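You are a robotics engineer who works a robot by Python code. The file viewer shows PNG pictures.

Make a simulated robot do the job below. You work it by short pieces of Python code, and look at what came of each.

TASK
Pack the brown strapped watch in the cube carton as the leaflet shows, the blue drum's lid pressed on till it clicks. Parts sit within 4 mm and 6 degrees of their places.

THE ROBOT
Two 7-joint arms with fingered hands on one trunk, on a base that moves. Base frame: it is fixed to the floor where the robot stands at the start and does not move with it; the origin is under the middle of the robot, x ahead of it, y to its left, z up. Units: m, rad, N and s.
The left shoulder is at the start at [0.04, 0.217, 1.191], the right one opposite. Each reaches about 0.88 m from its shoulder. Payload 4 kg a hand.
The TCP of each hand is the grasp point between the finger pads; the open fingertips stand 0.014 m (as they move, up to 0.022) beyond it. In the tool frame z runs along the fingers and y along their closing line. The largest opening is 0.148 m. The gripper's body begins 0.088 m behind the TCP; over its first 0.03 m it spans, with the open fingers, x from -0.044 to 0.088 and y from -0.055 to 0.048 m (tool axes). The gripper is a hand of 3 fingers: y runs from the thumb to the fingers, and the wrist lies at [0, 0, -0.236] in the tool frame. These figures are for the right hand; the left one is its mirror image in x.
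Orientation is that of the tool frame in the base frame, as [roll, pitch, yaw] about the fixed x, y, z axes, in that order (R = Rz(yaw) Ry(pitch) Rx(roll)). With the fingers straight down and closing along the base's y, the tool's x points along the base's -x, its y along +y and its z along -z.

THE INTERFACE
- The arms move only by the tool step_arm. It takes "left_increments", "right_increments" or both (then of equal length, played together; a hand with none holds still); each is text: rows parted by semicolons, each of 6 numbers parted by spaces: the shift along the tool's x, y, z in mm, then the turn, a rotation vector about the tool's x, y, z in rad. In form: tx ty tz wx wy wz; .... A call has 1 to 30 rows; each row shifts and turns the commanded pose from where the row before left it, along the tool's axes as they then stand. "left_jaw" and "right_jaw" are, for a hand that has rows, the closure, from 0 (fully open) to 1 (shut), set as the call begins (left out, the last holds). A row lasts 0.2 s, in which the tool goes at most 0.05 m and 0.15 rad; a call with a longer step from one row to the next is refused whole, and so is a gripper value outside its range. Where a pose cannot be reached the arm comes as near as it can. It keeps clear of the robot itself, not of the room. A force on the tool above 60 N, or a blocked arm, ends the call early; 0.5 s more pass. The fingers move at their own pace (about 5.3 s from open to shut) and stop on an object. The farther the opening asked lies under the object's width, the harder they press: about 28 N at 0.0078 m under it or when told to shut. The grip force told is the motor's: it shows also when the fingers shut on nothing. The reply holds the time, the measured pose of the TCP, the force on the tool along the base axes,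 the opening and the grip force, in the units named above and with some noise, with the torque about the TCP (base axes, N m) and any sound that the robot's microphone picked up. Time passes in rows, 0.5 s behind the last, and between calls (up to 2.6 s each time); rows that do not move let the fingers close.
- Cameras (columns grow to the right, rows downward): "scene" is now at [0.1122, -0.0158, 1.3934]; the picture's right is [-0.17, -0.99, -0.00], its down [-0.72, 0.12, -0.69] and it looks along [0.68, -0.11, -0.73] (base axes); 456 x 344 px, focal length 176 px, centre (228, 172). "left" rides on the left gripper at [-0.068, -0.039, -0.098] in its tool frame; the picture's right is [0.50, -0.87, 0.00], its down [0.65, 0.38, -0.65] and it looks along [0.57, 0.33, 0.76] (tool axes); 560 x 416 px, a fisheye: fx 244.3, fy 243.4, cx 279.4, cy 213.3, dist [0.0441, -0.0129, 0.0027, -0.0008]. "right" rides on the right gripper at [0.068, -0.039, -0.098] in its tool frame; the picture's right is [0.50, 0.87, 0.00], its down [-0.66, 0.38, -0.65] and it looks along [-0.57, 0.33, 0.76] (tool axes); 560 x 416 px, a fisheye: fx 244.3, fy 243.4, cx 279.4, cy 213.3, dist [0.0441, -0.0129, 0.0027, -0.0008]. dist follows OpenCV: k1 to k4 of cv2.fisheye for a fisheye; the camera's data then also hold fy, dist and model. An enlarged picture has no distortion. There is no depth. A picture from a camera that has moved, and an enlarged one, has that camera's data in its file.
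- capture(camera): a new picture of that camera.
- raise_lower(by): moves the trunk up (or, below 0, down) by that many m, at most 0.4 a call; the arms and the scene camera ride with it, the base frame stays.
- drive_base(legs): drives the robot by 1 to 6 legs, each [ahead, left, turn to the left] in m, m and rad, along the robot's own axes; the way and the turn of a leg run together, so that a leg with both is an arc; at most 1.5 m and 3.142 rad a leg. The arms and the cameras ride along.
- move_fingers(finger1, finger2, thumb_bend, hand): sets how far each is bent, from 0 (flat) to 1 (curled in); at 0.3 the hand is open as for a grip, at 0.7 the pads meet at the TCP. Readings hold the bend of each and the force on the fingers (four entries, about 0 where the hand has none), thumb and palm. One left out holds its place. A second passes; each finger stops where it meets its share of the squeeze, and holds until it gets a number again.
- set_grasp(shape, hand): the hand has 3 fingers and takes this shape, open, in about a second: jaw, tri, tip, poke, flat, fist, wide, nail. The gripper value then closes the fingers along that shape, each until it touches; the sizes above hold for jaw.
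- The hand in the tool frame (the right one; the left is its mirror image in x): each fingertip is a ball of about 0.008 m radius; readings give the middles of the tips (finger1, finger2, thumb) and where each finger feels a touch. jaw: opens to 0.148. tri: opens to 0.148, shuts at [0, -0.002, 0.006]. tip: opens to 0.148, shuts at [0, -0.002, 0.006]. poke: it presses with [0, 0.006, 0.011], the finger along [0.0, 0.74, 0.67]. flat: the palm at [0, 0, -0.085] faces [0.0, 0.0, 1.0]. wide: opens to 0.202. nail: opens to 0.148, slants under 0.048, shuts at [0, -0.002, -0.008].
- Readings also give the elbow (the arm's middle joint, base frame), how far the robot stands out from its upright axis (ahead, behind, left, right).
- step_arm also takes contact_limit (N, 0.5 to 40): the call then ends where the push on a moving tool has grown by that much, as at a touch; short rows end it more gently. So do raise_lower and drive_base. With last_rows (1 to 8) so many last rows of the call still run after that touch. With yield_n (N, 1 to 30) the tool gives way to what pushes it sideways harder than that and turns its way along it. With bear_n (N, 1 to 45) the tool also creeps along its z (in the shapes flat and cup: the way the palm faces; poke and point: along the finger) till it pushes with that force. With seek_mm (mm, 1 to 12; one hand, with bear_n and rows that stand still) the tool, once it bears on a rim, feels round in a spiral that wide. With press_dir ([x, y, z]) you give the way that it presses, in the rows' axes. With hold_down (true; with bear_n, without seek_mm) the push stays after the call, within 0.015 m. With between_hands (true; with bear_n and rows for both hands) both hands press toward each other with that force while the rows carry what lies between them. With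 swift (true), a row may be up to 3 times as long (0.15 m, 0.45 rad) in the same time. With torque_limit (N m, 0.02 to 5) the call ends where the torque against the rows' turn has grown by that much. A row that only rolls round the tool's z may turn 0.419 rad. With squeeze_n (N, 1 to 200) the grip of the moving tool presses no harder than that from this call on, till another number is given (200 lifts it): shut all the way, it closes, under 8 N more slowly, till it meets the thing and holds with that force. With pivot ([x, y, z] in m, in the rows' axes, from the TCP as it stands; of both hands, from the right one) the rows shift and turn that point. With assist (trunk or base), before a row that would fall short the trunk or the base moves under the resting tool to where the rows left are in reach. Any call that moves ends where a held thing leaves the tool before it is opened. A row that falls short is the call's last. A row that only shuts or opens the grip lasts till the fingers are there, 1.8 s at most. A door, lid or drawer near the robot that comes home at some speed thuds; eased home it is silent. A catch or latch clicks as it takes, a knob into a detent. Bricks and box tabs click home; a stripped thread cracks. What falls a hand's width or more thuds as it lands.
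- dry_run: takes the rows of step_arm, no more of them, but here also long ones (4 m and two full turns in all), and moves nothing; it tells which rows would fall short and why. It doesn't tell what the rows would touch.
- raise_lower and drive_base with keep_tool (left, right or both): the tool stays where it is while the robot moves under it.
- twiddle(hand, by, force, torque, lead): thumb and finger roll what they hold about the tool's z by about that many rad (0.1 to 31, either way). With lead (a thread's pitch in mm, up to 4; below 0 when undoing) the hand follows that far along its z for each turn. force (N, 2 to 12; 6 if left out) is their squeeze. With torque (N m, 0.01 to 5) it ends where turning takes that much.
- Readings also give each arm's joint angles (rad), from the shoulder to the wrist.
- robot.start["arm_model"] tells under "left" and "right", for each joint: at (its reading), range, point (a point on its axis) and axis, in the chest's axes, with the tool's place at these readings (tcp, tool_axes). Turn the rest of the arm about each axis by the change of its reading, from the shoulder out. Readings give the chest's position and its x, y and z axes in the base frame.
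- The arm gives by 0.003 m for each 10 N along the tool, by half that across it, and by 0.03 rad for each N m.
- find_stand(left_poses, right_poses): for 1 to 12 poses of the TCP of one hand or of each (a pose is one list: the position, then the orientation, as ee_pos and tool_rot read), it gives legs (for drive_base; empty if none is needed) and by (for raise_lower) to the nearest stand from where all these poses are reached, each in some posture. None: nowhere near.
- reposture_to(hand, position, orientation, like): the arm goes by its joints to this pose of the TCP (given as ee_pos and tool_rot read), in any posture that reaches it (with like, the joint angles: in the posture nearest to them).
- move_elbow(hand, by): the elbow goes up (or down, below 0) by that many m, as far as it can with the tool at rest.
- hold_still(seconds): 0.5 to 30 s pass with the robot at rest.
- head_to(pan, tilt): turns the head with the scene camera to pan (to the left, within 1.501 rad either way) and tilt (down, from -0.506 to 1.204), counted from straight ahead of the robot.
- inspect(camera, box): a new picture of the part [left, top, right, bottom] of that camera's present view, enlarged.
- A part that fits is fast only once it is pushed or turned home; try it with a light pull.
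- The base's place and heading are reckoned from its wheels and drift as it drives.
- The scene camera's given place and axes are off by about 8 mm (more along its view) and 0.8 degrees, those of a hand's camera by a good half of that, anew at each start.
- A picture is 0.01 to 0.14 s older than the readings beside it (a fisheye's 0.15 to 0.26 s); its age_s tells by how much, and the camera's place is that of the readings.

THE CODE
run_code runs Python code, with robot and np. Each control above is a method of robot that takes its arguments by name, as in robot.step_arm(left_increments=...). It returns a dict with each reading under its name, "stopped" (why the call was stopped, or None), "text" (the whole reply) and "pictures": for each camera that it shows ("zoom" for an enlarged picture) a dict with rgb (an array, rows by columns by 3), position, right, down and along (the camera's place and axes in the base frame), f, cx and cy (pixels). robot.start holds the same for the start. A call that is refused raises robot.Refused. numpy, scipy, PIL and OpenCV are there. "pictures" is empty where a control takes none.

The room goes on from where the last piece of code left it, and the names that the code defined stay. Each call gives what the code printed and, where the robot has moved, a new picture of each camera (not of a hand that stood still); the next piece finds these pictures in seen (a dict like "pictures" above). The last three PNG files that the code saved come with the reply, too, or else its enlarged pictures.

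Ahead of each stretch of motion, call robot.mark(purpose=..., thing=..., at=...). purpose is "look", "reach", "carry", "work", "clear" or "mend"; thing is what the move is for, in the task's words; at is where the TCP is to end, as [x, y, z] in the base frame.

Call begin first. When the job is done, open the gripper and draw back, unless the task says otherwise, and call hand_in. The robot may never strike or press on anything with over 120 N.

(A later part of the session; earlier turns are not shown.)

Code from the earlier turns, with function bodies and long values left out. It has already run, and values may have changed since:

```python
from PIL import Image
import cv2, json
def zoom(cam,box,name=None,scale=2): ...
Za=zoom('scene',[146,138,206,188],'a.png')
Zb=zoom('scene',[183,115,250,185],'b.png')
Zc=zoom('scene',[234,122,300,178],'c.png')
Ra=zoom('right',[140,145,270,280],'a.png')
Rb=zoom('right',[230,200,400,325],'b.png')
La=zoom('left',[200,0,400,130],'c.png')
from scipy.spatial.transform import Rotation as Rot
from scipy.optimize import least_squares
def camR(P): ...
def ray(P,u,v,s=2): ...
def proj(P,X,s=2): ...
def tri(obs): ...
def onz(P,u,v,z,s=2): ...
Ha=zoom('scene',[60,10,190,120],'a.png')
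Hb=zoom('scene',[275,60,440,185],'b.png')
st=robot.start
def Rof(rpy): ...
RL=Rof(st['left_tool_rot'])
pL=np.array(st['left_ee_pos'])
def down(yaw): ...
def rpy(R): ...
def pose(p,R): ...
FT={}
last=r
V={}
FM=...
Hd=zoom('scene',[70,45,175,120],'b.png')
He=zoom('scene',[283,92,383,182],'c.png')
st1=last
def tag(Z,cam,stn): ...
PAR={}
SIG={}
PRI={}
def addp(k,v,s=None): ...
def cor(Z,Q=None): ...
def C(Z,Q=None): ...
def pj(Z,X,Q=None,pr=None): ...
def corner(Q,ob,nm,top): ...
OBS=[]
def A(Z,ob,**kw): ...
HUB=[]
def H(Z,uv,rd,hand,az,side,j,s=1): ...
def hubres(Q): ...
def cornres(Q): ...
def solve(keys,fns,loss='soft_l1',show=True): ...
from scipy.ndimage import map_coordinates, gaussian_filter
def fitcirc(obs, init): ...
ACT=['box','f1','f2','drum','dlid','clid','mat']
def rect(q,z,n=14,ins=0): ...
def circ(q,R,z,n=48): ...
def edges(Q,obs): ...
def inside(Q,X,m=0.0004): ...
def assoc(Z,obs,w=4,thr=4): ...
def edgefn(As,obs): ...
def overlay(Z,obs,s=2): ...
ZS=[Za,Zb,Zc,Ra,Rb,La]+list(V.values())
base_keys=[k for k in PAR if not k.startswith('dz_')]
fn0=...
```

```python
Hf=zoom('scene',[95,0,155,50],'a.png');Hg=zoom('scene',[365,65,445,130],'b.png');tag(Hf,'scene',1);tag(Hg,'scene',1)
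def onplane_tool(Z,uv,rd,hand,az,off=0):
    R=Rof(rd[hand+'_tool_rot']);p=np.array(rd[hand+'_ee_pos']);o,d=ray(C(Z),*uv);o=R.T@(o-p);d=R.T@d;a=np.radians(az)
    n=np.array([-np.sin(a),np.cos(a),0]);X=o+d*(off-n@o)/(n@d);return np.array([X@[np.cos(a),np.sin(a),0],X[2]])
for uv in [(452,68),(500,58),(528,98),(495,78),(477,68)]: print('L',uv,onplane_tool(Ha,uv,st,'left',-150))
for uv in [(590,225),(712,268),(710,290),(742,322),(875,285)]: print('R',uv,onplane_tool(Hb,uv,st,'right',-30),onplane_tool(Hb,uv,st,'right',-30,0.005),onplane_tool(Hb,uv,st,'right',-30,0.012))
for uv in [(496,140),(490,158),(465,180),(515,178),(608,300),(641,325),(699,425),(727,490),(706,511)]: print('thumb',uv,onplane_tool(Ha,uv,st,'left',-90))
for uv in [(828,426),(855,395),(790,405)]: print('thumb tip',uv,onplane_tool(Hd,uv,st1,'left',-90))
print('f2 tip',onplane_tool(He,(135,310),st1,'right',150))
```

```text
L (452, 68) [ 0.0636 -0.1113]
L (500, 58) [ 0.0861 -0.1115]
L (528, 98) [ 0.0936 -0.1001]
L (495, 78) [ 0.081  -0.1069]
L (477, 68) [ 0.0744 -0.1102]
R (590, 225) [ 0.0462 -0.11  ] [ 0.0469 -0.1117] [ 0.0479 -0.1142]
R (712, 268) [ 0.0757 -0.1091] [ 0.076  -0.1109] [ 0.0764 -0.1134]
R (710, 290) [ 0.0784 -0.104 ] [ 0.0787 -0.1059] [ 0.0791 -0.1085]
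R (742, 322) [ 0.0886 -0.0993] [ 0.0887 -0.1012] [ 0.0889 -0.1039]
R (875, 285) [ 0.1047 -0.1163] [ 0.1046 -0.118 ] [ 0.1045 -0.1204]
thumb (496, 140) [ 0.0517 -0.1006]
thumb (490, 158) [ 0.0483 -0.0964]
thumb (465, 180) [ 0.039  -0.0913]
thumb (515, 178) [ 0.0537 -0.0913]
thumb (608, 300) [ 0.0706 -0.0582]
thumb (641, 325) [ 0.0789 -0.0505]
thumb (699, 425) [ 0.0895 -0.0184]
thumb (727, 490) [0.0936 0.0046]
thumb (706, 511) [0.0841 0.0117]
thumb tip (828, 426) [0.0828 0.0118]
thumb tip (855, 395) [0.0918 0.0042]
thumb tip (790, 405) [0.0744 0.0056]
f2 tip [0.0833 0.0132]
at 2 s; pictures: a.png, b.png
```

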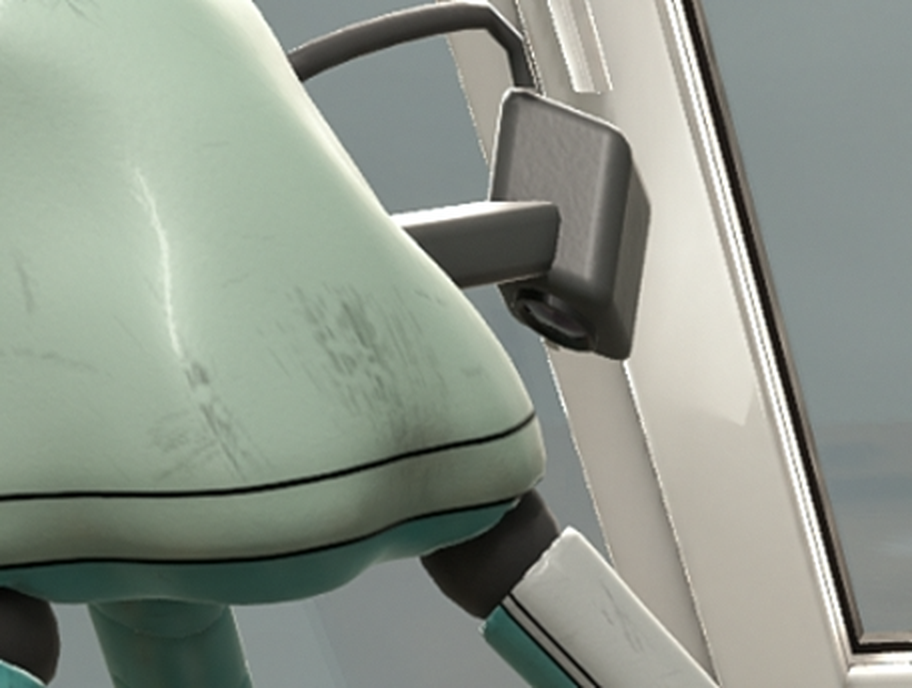

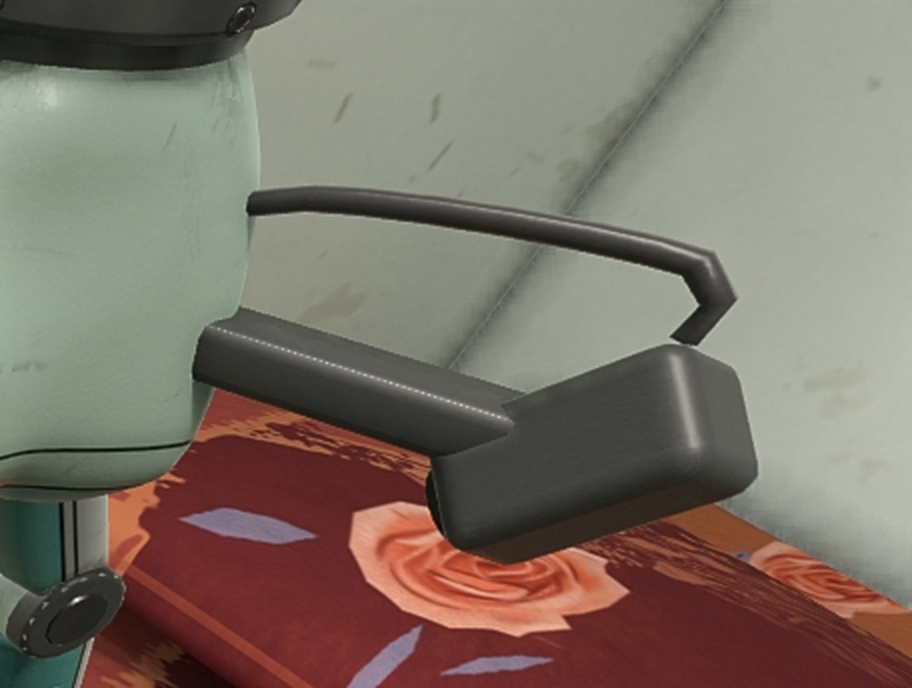

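```python
from scipy.interpolate import PchipInterpolator
from scipy.spatial.transform import Slerp
def cur(h,rd=None):
    rd=last if rd is None else rd
    return np.array(rd[h+'_ee_pos']),Rof(rd[h+'_tool_rot'])
def path(p0,R0,wps,v=0.035,w=0.11,n=None,ease=True):
    P=[p0]+[np.array(a[0],float) for a in wps];Rs=Rot.from_matrix([R0]+[a[1] for a in wps])
    d=[max(np.linalg.norm(P[i+1]-P[i])/v,(Rs[i].inv()*Rs[i+1]).magnitude()/w,1e-3) for i in range(len(wps))]
    T=np.concatenate([[0],np.cumsum(d)]);sp=PchipInterpolator(T,np.array(P));sl=Slerp(T,Rs)
    N=n or max(1,int(np.ceil(T[-1]*(1.1 if ease else 1))))
    while True:
        u=np.linspace(0,1,N+1)
        if ease: u=0.5*u+0.5*(3*u**2-2*u**3)
        t=np.clip(u*T[-1],0,T[-1]);X=sp(t);Q=sl(t)
        rows=np.array([np.concatenate([Q[i].inv().apply(X[i+1]-X[i])*1000,(Q[i].inv()*Q[i+1]).as_rotvec()]) for i in range(N)])
        if n or (np.linalg.norm(rows[:,:3],axis=1).max()<49 and np.linalg.norm(rows[:,3:],axis=1).max()<0.148): return rows
        N+=1
def txt(rows): return '; '.join('%.3f %.3f %.3f %.5f %.5f %.5f'%tuple(r) for r in rows)
def show(h,r=None):
    r=last if r is None else r
    p,R=cur(h,r);e=Rot.from_matrix(R@down(0).T).as_euler('xyz',degrees=True)
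    print(h,'t',r['clock'],'stop:',r['stopped'],'pos',p,'tilt/yaw',e.round(2),'F',r[h+'_contact_force'],'M',r[h+'_moment'],'w',r[h+'_width'],'grip',r[h+'_grip_force'],'bend',r[h+'_bend'],'ff',r[h+'_finger forces'],'tips',r[h+'_fingertips'])
    for k in r:
        if k not in st and k not in('pictures',): print('  ',k,r[k])
LOG=[]
def go(h,wps,jaw=None,v=0.035,w=0.11,n=None,ease=True,dry=False,pad=0,start=None,**kw):
    global last
    rows=path(*(start or cur(h)),wps,v,w,n,ease)
    if pad: rows=np.vstack([rows,np.zeros((pad,6))])
    if dry: print(len(rows),robot.dry_run(**{h+'_increments':txt(rows)})['text']);return
    a={h+'_increments':txt(rows)}
    if jaw is not None: a[h+'_jaw']=float(jaw)
    last=robot.step_arm(**a,**kw);LOG.append(last);show(h);return last
def jw(r): return 1-2*(r-0.008)/0.148
z0=PAR['z0'][0];f1=PAR['f1'].copy();bx=PAR['box'].copy()
yf=45+np.degrees(f1[2]);yb=45+np.degrees(bx[2])
wp=[([f1[0],f1[1]+0.01,1.06],down(yf-8)),([f1[0],f1[1],z0+0.065],down(yf))]
go('left',wp,dry=True,n=20)
go('left',[([bx[0],bx[1],1.06],down(yb)),([bx[0],bx[1],0.89],down(yb))],dry=True)
```

```text
20 every row is in reach
left fingertips at the last pose, as now bent (base frame): [[0.736, 0.16, 0.918], [0.65, 0.047, 0.918], [0.791, 0.029, 0.918]]
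14 every row is in reach
left fingertips at the last pose, as now bent (base frame): [[0.761, 0.017, 0.886], [0.659, -0.082, 0.886], [0.796, -0.121, 0.886]]
at 2 s; pictures: scene
```

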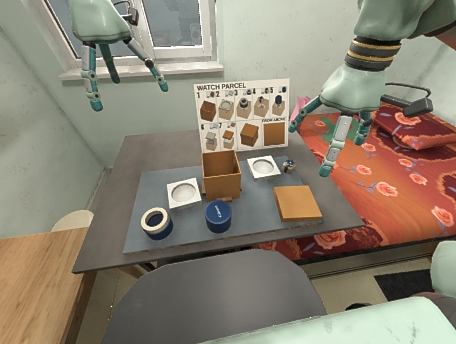

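```python
robot.mark(purpose='reach',thing='lower foam insert',at=[float(f1[0]),float(f1[1]),float(z0+0.033)])
go('left',wp,jaw=jw(0.027),n=20)
STN=[1]
def zoom_at(cam,X,name=None,m=4,stn=None,scale=2):
    P=robot.capture(camera=cam)['pictures'][cam];tag(P,cam,stn or STN[0]);uv=proj(C(P),np.array(X),1);h,w=P['rgb'].shape[:2]
    b=[max(0,uv[:,0].min()-m),max(0,uv[:,1].min()-m),min(w,uv[:,0].max()+m),min(h,uv[:,1].max()+m)]
    return tag(zoom(cam,[int(round(a)) for a in b],name,scale),cam,stn or STN[0])
def newstn():
    STN[0]+=1
    for c in ('scene','left','right'): addp('n_%s_%s'%(c,STN[0]),[0]*6,[.0002]*3+[.0005]*3)
    return STN[0]
newstn()
V['l5']=zoom_at('left',edges(PAR,['f1'])[0]);Image.fromarray(overlay(V['l5'],ACT)).save('a.png')
V['l6']=zoom_at('left',edges(PAR,['drum'])[0]);Image.fromarray(overlay(V['l6'],ACT)).save('b.png')
Zs=zoom_at('scene',np.vstack([edges(PAR,['f1'])[0],[f1[0],f1[1],1.05]]),'c.png')
```

```text
left t 7.7 stop: None pos [0.7268 0.0777 0.9236] tilt/yaw [-0.03  0.   53.15] F [-0.1, 0.5, -0.1] M [-0.01, -0.02, 0.0] w 0.0373 grip 0.1 bend [0.6, 0.6, 0.6] ff [0.0, 0.0, 0.1, 0.1, 0.0, 0.0] tips [[-0.0233, 0.0124, 0.0057], [0.0231, 0.0138, 0.0058], [0.0005, -0.0263, 0.006]]
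   left joints allow a turn about the tool's z of [3.142, -3.316]
at 8 s; pictures: scene, left, a.png, b.png, c.png
```

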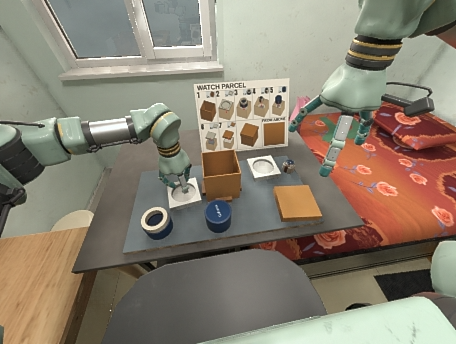

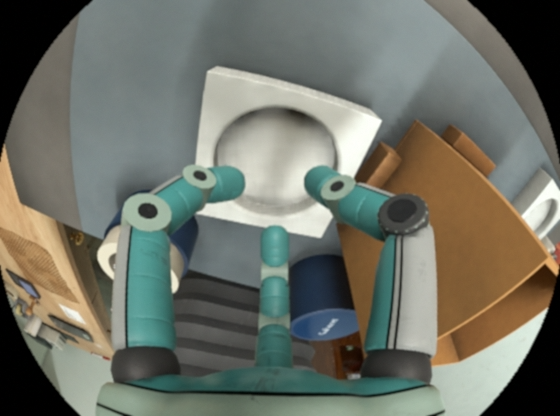

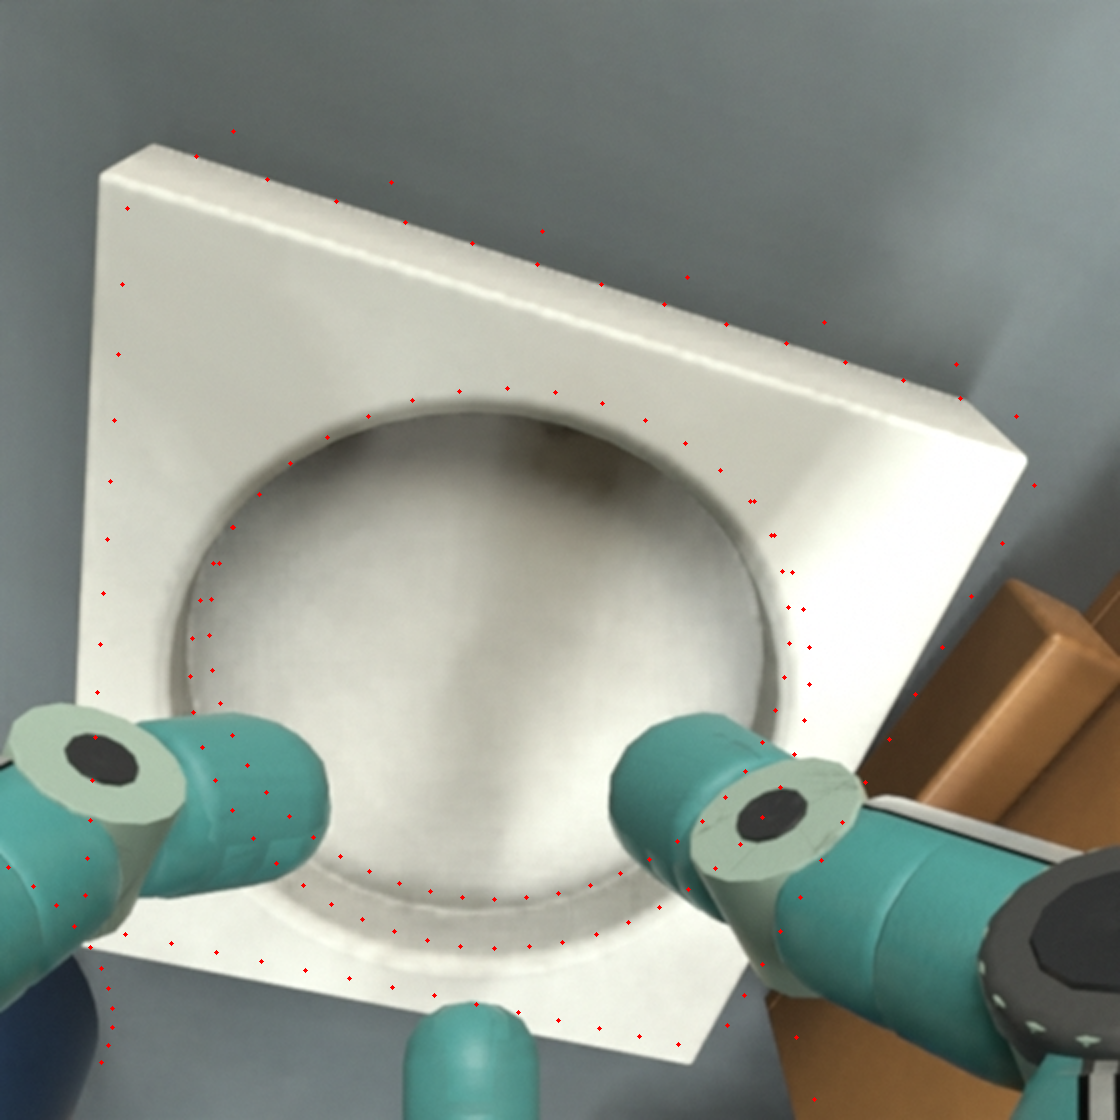

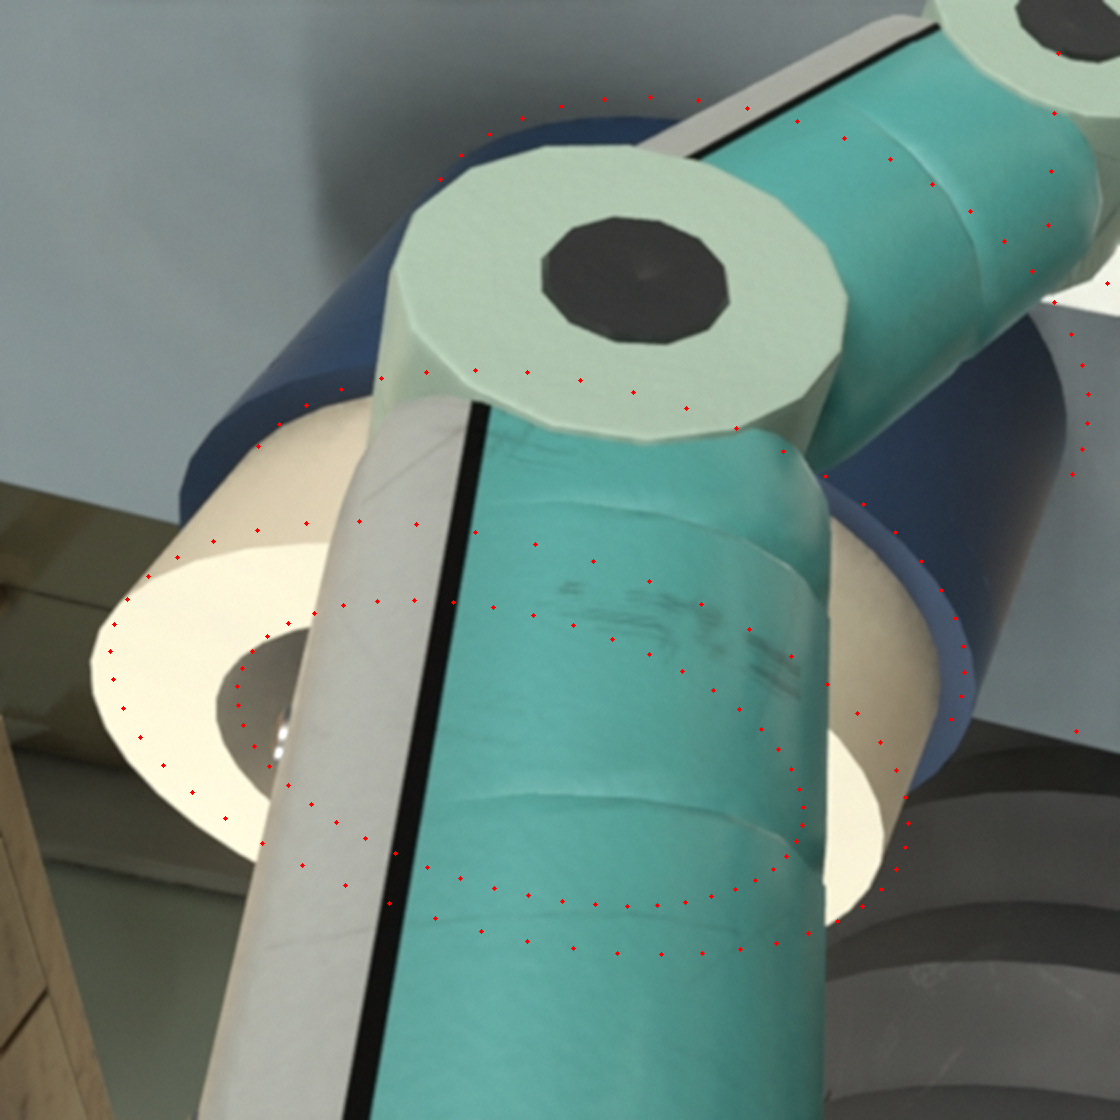

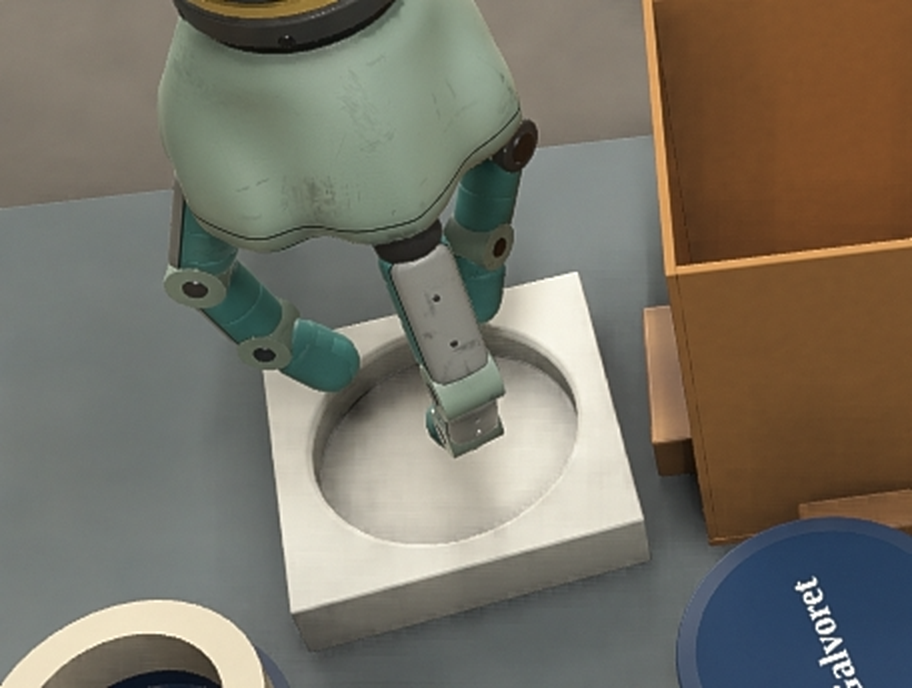

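```python
A(V['l5'],'f1',fl=(100,175),flb=(153,143),fr=(1028,461),frb=(965,399),nr=(692,1065))
c=robot.capture(camera='left');print(c['text'][:600])
p,R=cur('left');print('cam in tool now',R.T@(V['l5']['position']-p),'start',RL.T@(La['position']-pL))
print(V['l5']['position'],V['l6']['position'],c['pictures']['left']['position'],seen['left']['position'])
print(last['chest position'],last['chest axes'],last['robot x, y, heading'],Zs['position'],Zs['along'])
V['s6']=zoom_at('scene',edges(PAR,['box','dlid'])[0]);V['s7']=zoom_at('scene',edges(PAR,['f2','clid'])[0])
V['l7']=tag(zoom('left',[335,110,520,330]),'left',2)
Image.fromarray(overlay(V['s6'],ACT)).save('a.png');Image.fromarray(overlay(V['l7'],ACT)).save('b.png')
st2=last
for uv in [(195,289),(264,354),(333,364)]: print(onplane_tool(Zs,uv,st2,'left',150,-0.009))
for Z,uv in [(V['l6'],(636,278)),(V['l5'],(101,759))]: print(onplane_tool(Z,uv,st2,'left',150,0.009))
```

```text
taken
cam in tool now [-0.0681 -0.0364 -0.0977] start [-0.0673 -0.0401 -0.0991]
[0.7967 0.1104 1.0213] [0.7967 0.1104 1.0213] [0.7967 0.1104 1.0213] [0.7967 0.1104 1.0213]
[0.2205, -0.0036, 1.1883] [[1.0, -0.0061, -0.0045], [0.0061, 1.0, 0.0009], [0.0045, -0.0009, 1.0]] [0.2186, -0.0065, -0.004] [ 0.3284 -0.0187  1.3922] [ 0.6758 -0.119  -0.7274]
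[ 0.0544 -0.0435]
[ 0.0425 -0.0124]
[ 0.0233 -0.0061]
[ 0.0555 -0.0445]
[ 0.0444 -0.0148]
at 8 s; pictures: a.png, b.png
```

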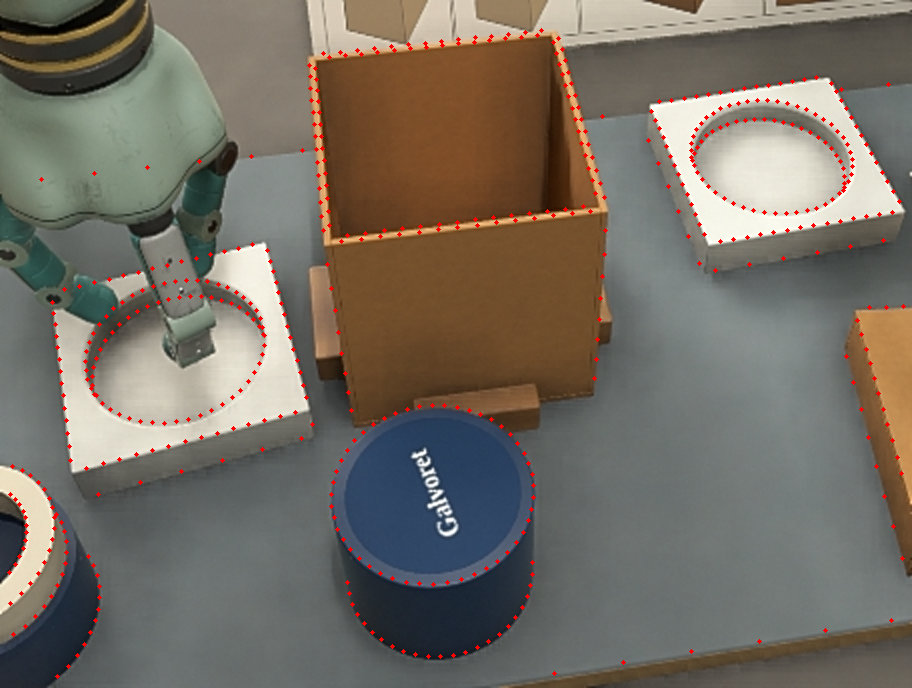

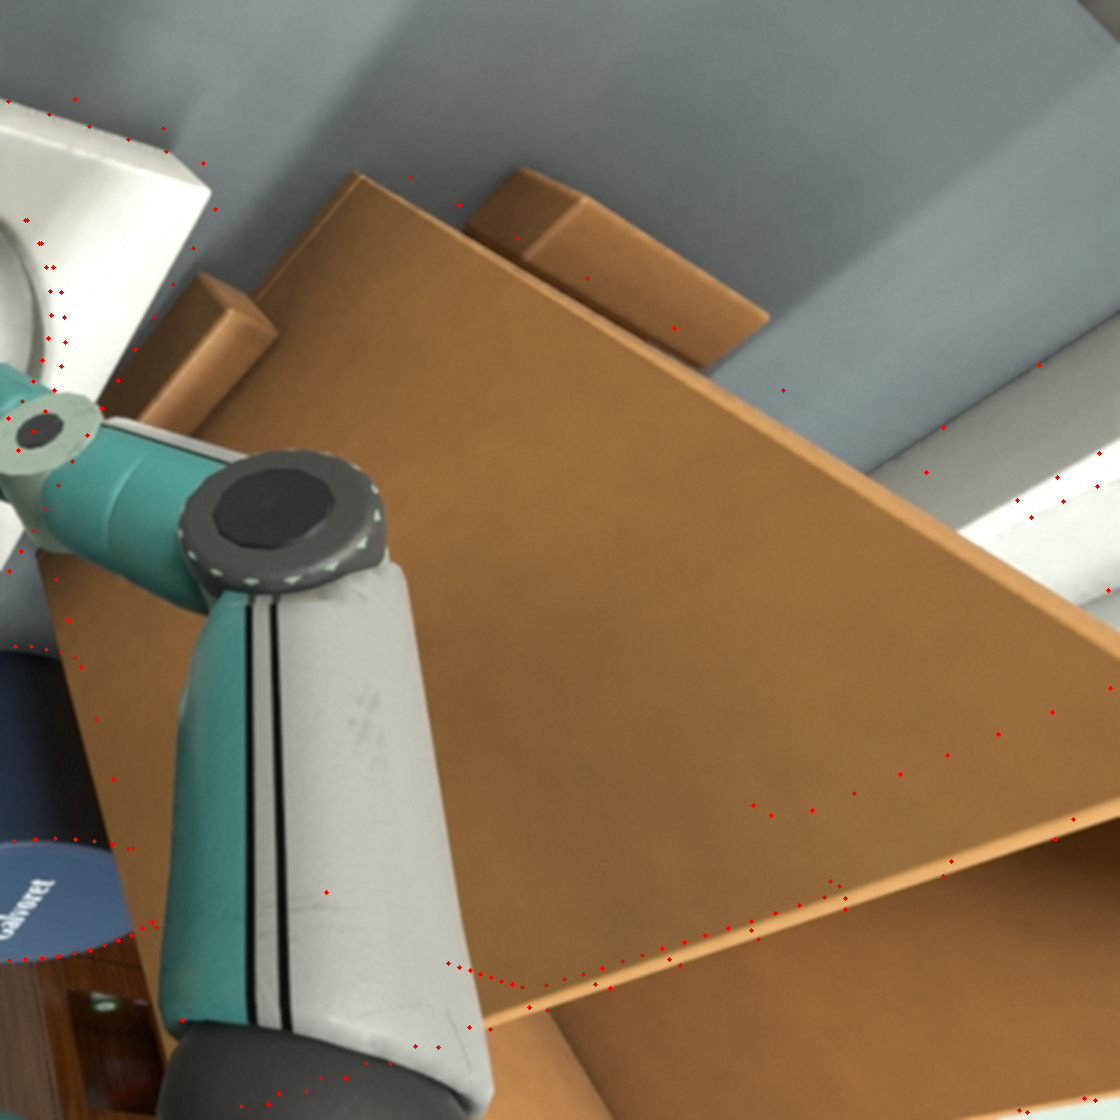

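```python
for nm,Z,rd,h in [('L0',La,st,'left'),('L1',V['l1'],st1,'left'),('L2',V['l5'],st2,'left'),('R0',Ra,st,'right'),('R1',V['r1'],st1,'right'),('R2',tag(robot.capture(camera='right')['pictures']['right'],'right',2),st2,'right')]:
    p,R=cur(h,rd);print(nm,p,R.T@(Z['position']-p),Rot.from_matrix(R.T@Z['R']).as_rotvec(), 'base-frame diff',Z['position']-p-R@np.array([-0.068 if h=='left' else 0.068,-0.039,-0.098]))
def fk(rd,h):
    m=st['arm_model'][h];q=np.array(rd[h+'_joint angles'])-m['at'];p=np.array(m['tcp']);R=np.array(m['tool_axes']).T
    for i in range(6,-1,-1):
        a=np.array(m['axis'][i]);Q=Rot.from_rotvec(a/np.linalg.norm(a)*q[i]).as_matrix();c=np.array(m['point'][i]);p=c+Q@(p-c);R=Q@R
    Rc=np.array(rd['chest axes']).T
    return Rc@p+rd['chest position'],Rc@R
for rd in (st,st1,st2):
    for h in ('left','right'): print(h,fk(rd,h)[0]-cur(h,rd)[0])
r=robot.dry_run(left_increments='0 0 0 0 0 0');print(r.keys(),r['text'])
```

```text
L0 [0.5499 0.1452 1.2335] [-0.0673 -0.0401 -0.0991] [-0.6436  0.3717 -0.9984] base-frame diff [-0.0007 -0.0011  0.0011]
L1 [0.7698 0.1391 1.2329] [-0.0668 -0.0395 -0.098 ] [-0.6437  0.3724 -0.999 ] base-frame diff [-0.0012 -0.0005  0.    ]
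L2 [0.7268 0.0777 0.9236] [-0.0681 -0.0364 -0.0977] [-0.6422  0.3738 -0.9998] base-frame diff [-0.002   0.0016 -0.0003]
R0 [ 0.3658 -0.2664  1.1642] [ 0.0666 -0.0401 -0.0972] [-0.6447 -0.373   1.0044] base-frame diff [ 0.0014 -0.0011 -0.0008]
R1 [ 0.5824 -0.2704  1.1622] [ 0.0679 -0.0405 -0.0979] [-0.6443 -0.372   0.9969] base-frame diff [ 0.     -0.0015 -0.0001]
R2 [ 0.5802 -0.2704  1.1618] [ 0.0678 -0.0409 -0.0975] [-0.646  -0.3715  0.9983] base-frame diff [ 0.0001 -0.0019 -0.0005]
left [-0.0043  0.0013  0.0046]
right [-0.0045  0.0014  0.0017]
left [-0.0056  0.0015  0.0036]
right [-0.0048  0.0002  0.0028]
left [-0.0069  0.0014  0.0028]
right [-0.0051  0.0004  0.0031]
dict_keys(['stopped', 'text', 'every row is in reach', 'left fingertips at the last pose, as now bent (base frame)', 'pictures']) every row is in reach
left fingertips at the last pose, as now bent (base frame): [[0.729, 0.105, 0.918], [0.701, 0.069, 0.918], [0.747, 0.062, 0.918]]
at 8 s; pictures: scene
```

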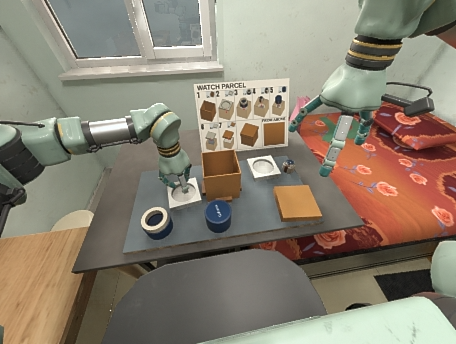

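```python
def mount(h):
    sx=-1 if h=='left' else 1;u=np.array([sx*np.cos(np.pi/6),-0.5,0]);t=np.arccos(0.7568)
    al=-u*np.sin(t)+np.array([0,0,np.cos(t)]);dn=-u*np.cos(t)-np.array([0,0,np.sin(t)])
    return u*0.0784+[0,0,-0.098],np.array([np.cross(dn,al),dn,al]).T
def toolof(Z,h=None):
    h=h or Z['cam'];m,M=mount(h);R=camR(Z)@M.T;return Z['position']-R@m,R
print(Rot.from_matrix(mount('left')[1]).as_rotvec())
HUB=[]
def H(Z,uv,Zh,az,side,j,s=1):
    Z['raw']=True;HUB.append((Z,np.array(uv)/s,Zh,np.radians(az),side,j))
for Z,uv,az,sd,j in [(FT['right'][0],(266,340),-90,1,'d'),(FT['right'][1],(264,346),30,-1,'d'),(FT['right'][2],(262,372),150,0,'d'),(FT['left'][0],(268,337),150,1,'d'),(FT['left'][1],(271,340),-90,-1,'d'),(FT['left'][2],(284,370),30,0,'d'),(FM['right'][0],(309,245),-90,1,'t'),(FM['right'][1],(263,274),30,-1,'m'),(FM['left'][0],(319,269),150,1,'m'),(FM['left'][1],(245,249),-90,-1,'t')]: H(Z,uv,Z,az,sd,j)
for uv,az,sd,j in [((687,181),-90,1,'t'),((779,320),-90,1,'d'),((196,286),30,-1,'m'),((233,461),30,-1,'d')]: H(Hd,uv,V['l1'],az,sd,j,2)
for uv,az,sd,j in [((223,154),150,-1,'m'),((157,239),150,-1,'d'),((732,238),-90,1,'t'),((703,336),-90,1,'d'),((438,391),30,1,'m'),((385,530),30,1,'d')]: H(He,uv,V['r1'],az,sd,j,2)
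def toolc(Zh,Q=None):
    Q=PAR if Q is None else Q
    p,R=toolof(Zh);n=Q.get('n_%s_%s'%(Zh['cam'],Zh['stn']),np.zeros(6));W=Rot.from_rotvec(n[3:]).as_matrix()
    return Zh['position']+n[:3]+W@(p-Zh['position']),W@R
def hubres(Q):
    out=[];h=Q['hub']
    for Z,uv,Zh,az,side,j in HUB:
        p,R=toolc(Zh,Q);r_,z_,w_={'d':h[0:3],'m':h[3:6],'t':(h[3],h[4],h[6])}[j]
        X=p+R@np.array([r_*np.cos(az)-side*w_*np.sin(az),r_*np.sin(az)+side*w_*np.cos(az),z_]);D=(X-Z['position'])@Z['R'][:,2]
        out.append((pj(Z,X,Q)[0]-uv)*D/Z['f']/0.0005)
    return np.concatenate(out)
for k in PAR:
    if k.startswith('n_'): SIG[k]=np.array([.0006]*3+[.001]*3)
keys=[k for k in PAR if not k.startswith('dz_')]
solve(keys,[cornres,hubres,fn0],show=False)
ZS2=[V[k] for k in ('l5','l7','s6','s7')]
for w in (4,2):
    As2=[a for a in (assoc(Z,ACT,w) for Z in ZS2) if a];fn2=edgefn(As2,list(ACT));solve(keys,[cornres,hubres,fn0,fn2],loss='cauchy',show=w==2)
for k in PAR:
    if k.startswith('n_'): print(k,PAR[k]*1000)
print(toolof(V['l5'])[0],toolc(V['l5'])[0],cur('left')[0])
Image.fromarray(overlay(V['l5'],ACT)).save('a.png')
```

```text
[-0.645   0.3724 -1.0009]
scene [-0.0003 -0.0002 -0.006  -0.01   -0.0025  0.0029] +- [0.8 2.5 2.7 0.7 1.4 1.4]
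left [ 0.0021 -0.002  -0.0056  0.0039  0.0023 -0.0048] +- [0.3 2.3 2.7 0.9 1.3 1.5]
right [ 0.0027 -0.0021 -0.0111  0.0016 -0.0073  0.0026] +- [0.4 2.3 2.7 1.4 1.6 1.6]
odo [-0.0009 -0.002   0.0017] +- [0.7 0.7 0.9]
z0 [0.8569] +- [3.6]
box [ 0.7412 -0.0631 -0.0166  0.1179  0.118   0.1349  0.0029] +- [0.6 0.5 1.8 0.2 0.2 0.2 0. ]
f1 [0.7279 0.0773 0.1407 0.1088 0.109  0.023  0.0428 0.0129] +- [0.7 0.5 1.9 0.2 0.2 0.1 0.1 0.1]
f2 [ 0.8037 -0.2479  0.0402  0.1091  0.1089  0.0232  0.0441  0.0133] +- [0.7 0.6 1.9 0.2 0.2 0.1 0.1 0.1]
clid [ 0.6178 -0.307  -0.1261  0.1261  0.126   0.0297] +- [0.7 0.6 1.9 0.2 0.2 0.1]
mat [ 0.7113 -0.0627 -0.0186  0.3287  0.6385] +- [0.6 0.5 1.8 0.5 1. ]
hub [ 0.0787 -0.0167  0.0089  0.0667 -0.0486  0.01    0.0088] +- [0.3 3.5 0.5 0.3 3.5 0.4 0.8]
drum [0.6149 0.1564 0.0414 0.0422 0.0376 0.0621 0.0268] +- [0.7 0.6 0.1 0.1 0.1 0.1 0. ]
dlid [ 0.6032 -0.0338  0.0412  0.0659] +- [0.6 0.5 0.1 0.1]
rfloor [0.0425] +- [0.1]
rms [1.16, 1.19, 0.72, 0.91]
n_scene_0 [-0.4302 -0.0548  0.0001  0.0648  0.5494 -1.0758]
n_scene_1 [ 0.1367  0.1226  0.055  -0.1503 -0.2482  0.3505]
n_left_0 [ 0.3204 -0.1727 -0.2933 -0.6793 -1.757   0.2206]
n_left_1 [-0.7149  0.1581  2.0357 -0.5607  0.2937  1.15  ]
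n_right_0 [ 0.0584  0.1746 -0.2243 -0.5126  1.7402  1.1505]
n_right_1 [-0.2281  0.3655  0.9373  0.6358 -1.3212 -1.1958]
n_scene_2 [ 0.2483 -0.0662 -0.0442  0.1187 -0.2149  0.526 ]
n_left_2 [ 3.3667 -2.116  -0.8143  0.3497  1.7268 -0.5552]
n_right_2 [0. 0. 0. 0. 0. 0.]
[0.7249 0.0794 0.9232] [0.7281 0.0773 0.9225] [0.7268 0.0777 0.9236]
at 8 s; pictures: a.png
```

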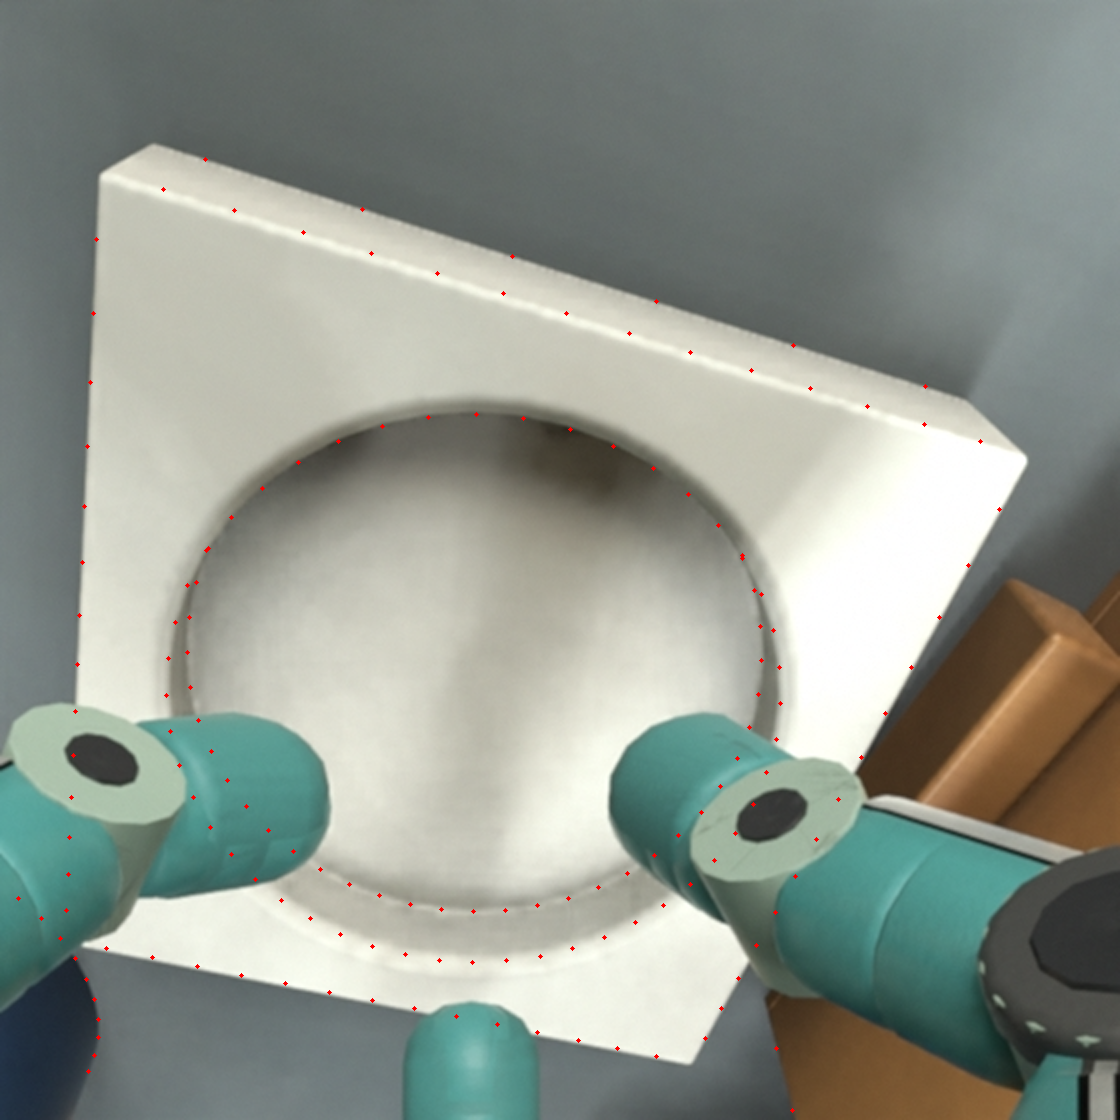

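```python
last=robot.set_grasp(shape='flat',hand='left');show('left');print(last['text'][:900])
```

```text
left t 8.6 stop: None pos [0.7268 0.0778 0.9237] tilt/yaw [-0.03  0.   53.15] F [0.3, -0.6, 0.1] M [-0.01, -0.01, 0.01] w 0.1422 grip 0.0 bend [0.6, 0.6, 0.76] ff [0.0, 0.0, 0.0, 0.0, 0.0, 0.0] tips [[-0.0147, 0.0138, 0.0154], [0.0169, 0.0086, 0.0152], [0.0003, 0.0302, -0.0084]]
clock: 8.6
left_ee_pos: [0.7268, 0.0778, 0.9237]
left_tool_rot: [-3.141, 0.0, -2.214]
left_contact_force: [0.3, -0.6, 0.1]
left_moment: [-0.01, -0.01, 0.01]
left_width: 0.1422
left_grip_force: 0.0
left_shape: flat
left_bend: [0.6, 0.6, 0.76]
left_finger forces: [0.0, 0.0, 0.0, 0.0, 0.0, 0.0]
left_fingertips: [[-0.0147, 0.0138, 0.0154], [0.0169, 0.0086, 0.0152], [0.0003, 0.0302, -0.0084]]
left_joint angles: [1.6, 0.415, -1.702, 1.662, -2.094, 1.74, 0.072]
left_elbow: [0.6024, 0.3327, 1.1944]
right_ee_pos: [0.5801, -0.2704, 1.1618]
right_tool_rot: [3.14, -0.002, 3.135]
right_contact_force: [0.4, 0.0, 0.2]
right_moment: [0.02, 0.0, -0.01]
right_width: 0.1477
right_grip_force: 0.0
right_shape: jaw
right_bend: [0.3, 0.3, 0.3]
right_finger forces: [0.1, 0.0, 0.0, 0.0, 0.0, 0.0]
right_fingertips: [[0.0709, 0.041, 0.0055], [-0.0712, 0.0415, 0.0063], [0.0002, -0.0817, 0.0063]]
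right_joint angles:
at 9 s; pictures: scene, left
```

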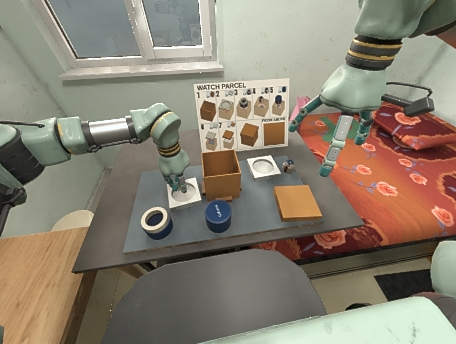

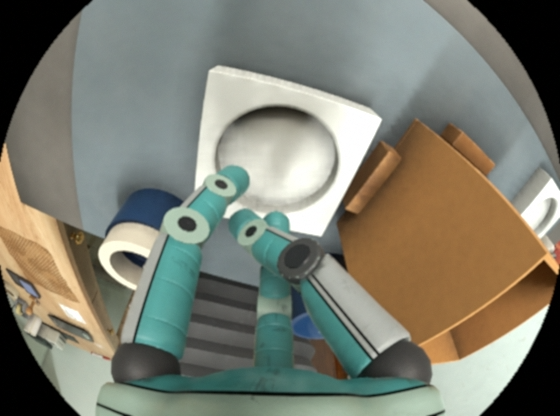

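```python
def bend(r): return 0.3+0.4*(0.082-r)/0.074
last=robot.move_fingers(thumb_bend=round(bend(0.040),3),hand='left');show('left')
newstn()
Zs=zoom_at('scene',np.vstack([edges(PAR,['f1'])[0],[f1[0],f1[1],1.05]]),'c.png')
```

```text
left t 10.0 stop: None pos [0.7268 0.0777 0.9236] tilt/yaw [-0.03  0.   53.15] F [0.9, -0.4, -0.2] M [0.0, 0.03, 0.03] w 0.0148 grip 0.1 bend [0.6, 0.61, 0.71] ff [0.1, 0.1, 0.1, 0.1, 0.1, 0.0] tips [[-0.0137, 0.0132, 0.0152], [0.015, 0.0081, 0.015], [-0.0004, -0.0131, 0.01]]
   left_mean force [-0.06, -0.14, 0.01]
   right_mean force [0.18, -0.04, -0.05]
at 10 s; pictures: scene, left, c.png
```

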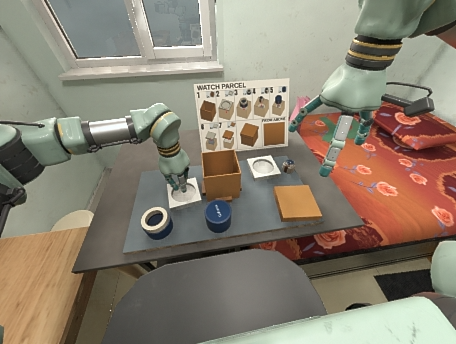

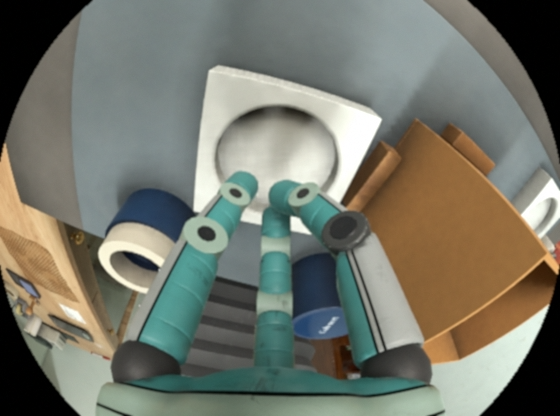

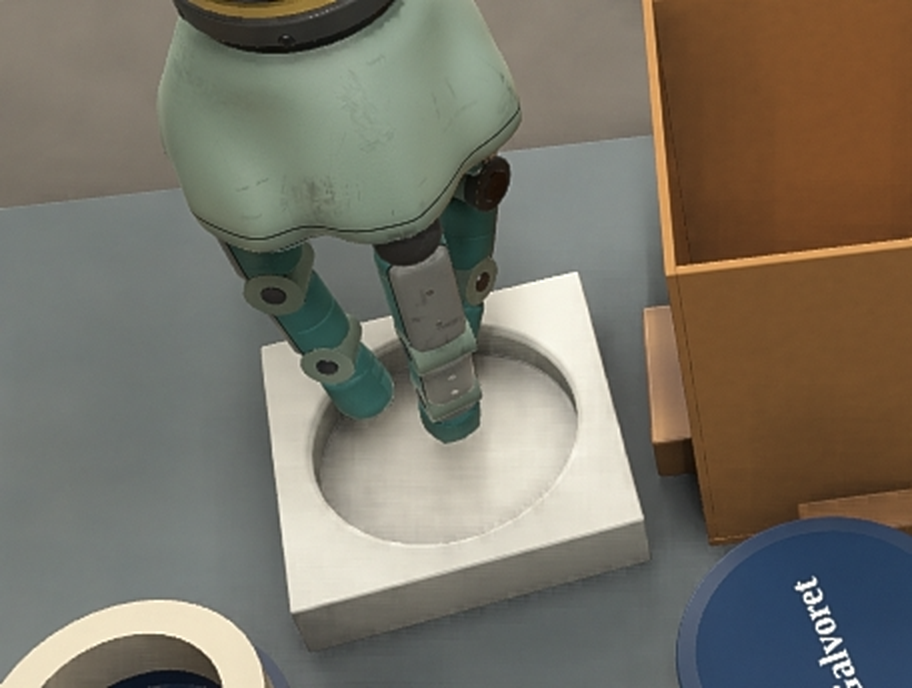

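```python
r=robot.dry_run(left_increments='0 0 0 0 0 0');p,R=cur('left')
print((np.array(r['left fingertips at the last pose, as now bent (base frame)'])-p)@R)
Zl=tag(zoom('left',[150,120,410,300],'a.png'),'left',STN[0])
```

```text
[[-0.0132  0.0146  0.0146]
 [ 0.0154  0.0094  0.0146]
 [-0.0002 -0.0114  0.0086]]
at 10 s; pictures: scene, a.png
```

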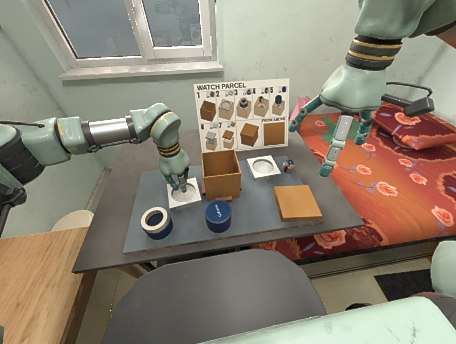

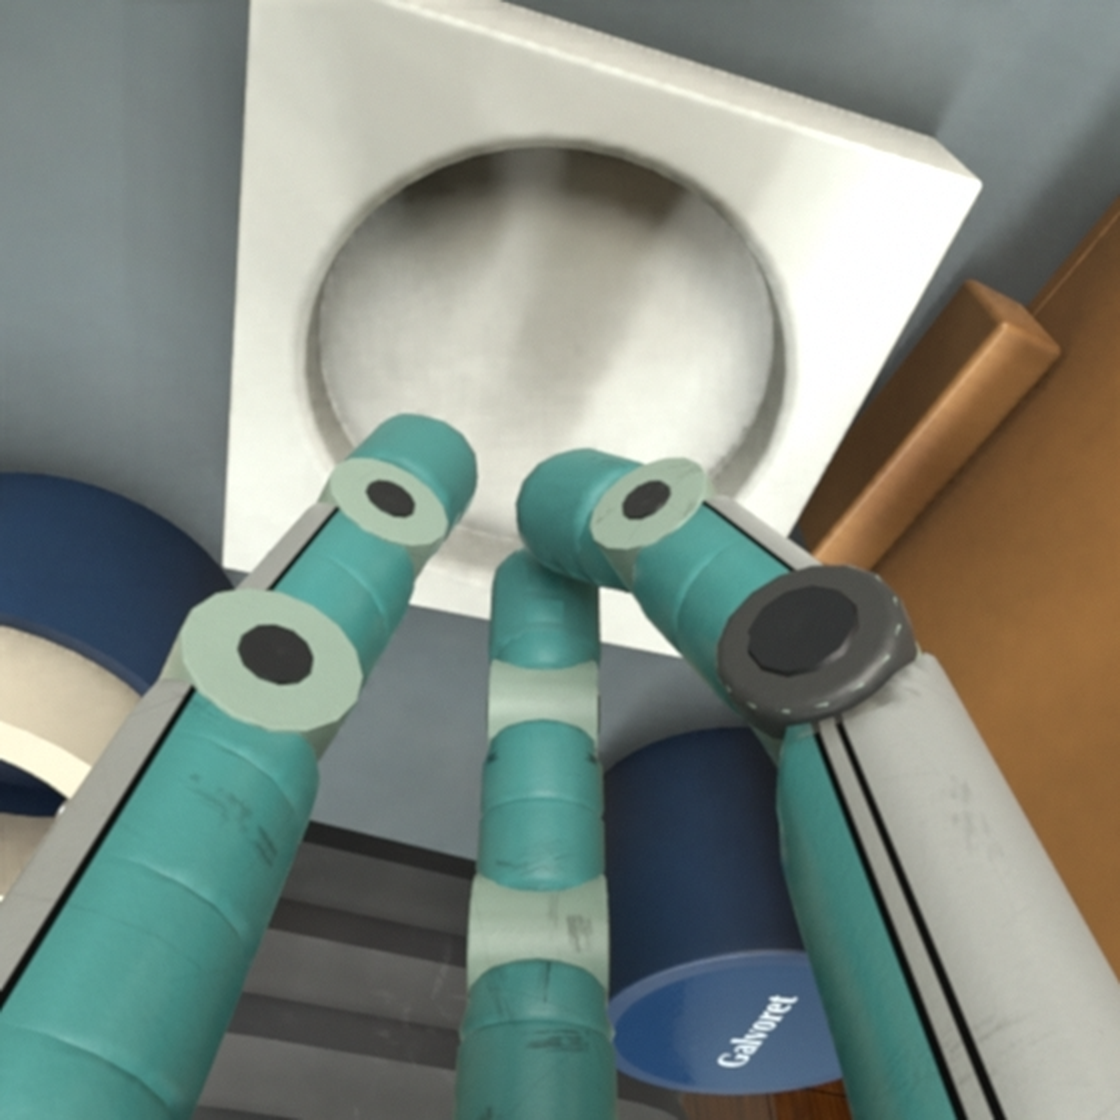

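```python
for k in PAR:
    if k.startswith('n_l') or k.startswith('n_r'): SIG[k]=np.array([.0015]*3+[.002]*3)
def newstn():
    STN[0]+=1
    for c in ('scene','left','right'): addp('n_%s_%s'%(c,STN[0]),[0]*6,[.0006]*3+[.001]*3 if c=='scene' else [.002]*3+[.003]*3)
    return STN[0]
solve(keys,[cornres,hubres,fn0,fn2],loss='cauchy')
print(toolc(V['l5']))
def rel(h,d,**kw):
    p,R=cur(h);return go(h,[(p+np.array(d),R)],**kw)
rel('left',[0,0,-0.023],n=4,squeeze_n=12)
```

```text
scene [-0.0006  0.     -0.0059 -0.01   -0.0019  0.0036] +- [1.2 2.6 3.  0.7 1.7 1.8]
left [ 0.0022 -0.002  -0.0057  0.0035  0.0016 -0.0038] +- [0.3 2.3 2.7 1.3 1.8 2. ]
right [ 0.0026 -0.0021 -0.011   0.0015 -0.0075  0.0029] +- [0.4 2.3 2.7 1.6 2.  2. ]
odo [-0.0013 -0.0015  0.001 ] +- [1.  0.9 1.1]
z0 [0.857] +- [3.7]
box [ 0.7407 -0.0632 -0.0177  0.1178  0.1179  0.1348  0.0029] +- [1.  0.9 2.4 0.4 0.4 0.4 0. ]
f1 [0.7276 0.0772 0.1396 0.1088 0.109  0.023  0.0428 0.0129] +- [1.  1.  2.4 0.3 0.3 0.1 0.1 0.1]
f2 [ 0.803  -0.2479  0.0391  0.109   0.1089  0.0231  0.044   0.0133] +- [1.1 1.1 2.4 0.4 0.3 0.1 0.1 0.1]
clid [ 0.6172 -0.3068 -0.1272  0.126   0.126   0.0297] +- [1.1 1.2 2.4 0.4 0.4 0.1]
mat [ 0.7108 -0.0627 -0.0197  0.3285  0.6382] +- [1.  0.9 2.3 1.  2. ]
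hub [ 0.0786 -0.0169  0.009   0.0667 -0.0488  0.01    0.0089] +- [0.4 3.5 0.5 0.3 3.5 0.4 0.8]
drum [0.6147 0.1564 0.0414 0.0422 0.0376 0.0621 0.0268] +- [1.1 1.1 0.1 0.2 0.1 0.2 0.1]
dlid [ 0.6028 -0.0337  0.0412  0.0659] +- [1.  0.9 0.1 0.2]
rfloor [0.0425] +- [0.1]
rms [1.16, 1.2, 0.72, 0.91]
(array([0.7277, 0.0772, 0.9223]), array([[-0.6004, -0.7997,  0.0014],
       [-0.7997,  0.6004, -0.0017],
       [ 0.0005, -0.0021, -1.    ]]))
left t 11.4 stop: None pos [0.7246 0.0788 0.9009] tilt/yaw [-0.03  0.   53.15] F [-0.1, -0.6, 0.2] M [-0.03, 0.0, -0.01] w 0.0404 grip 0.0 bend [0.6, 0.61, 0.38] ff [0.1, 0.1, 0.0, 0.1, 0.1, 0.1] tips [[-0.0137, 0.0132, 0.0152], [0.015, 0.0081, 0.015], [-0.0006, -0.0407, 0.0073]]
   left joints allow a turn about the tool's z of [3.142, -3.316]
at 11 s; pictures: scene, left
```

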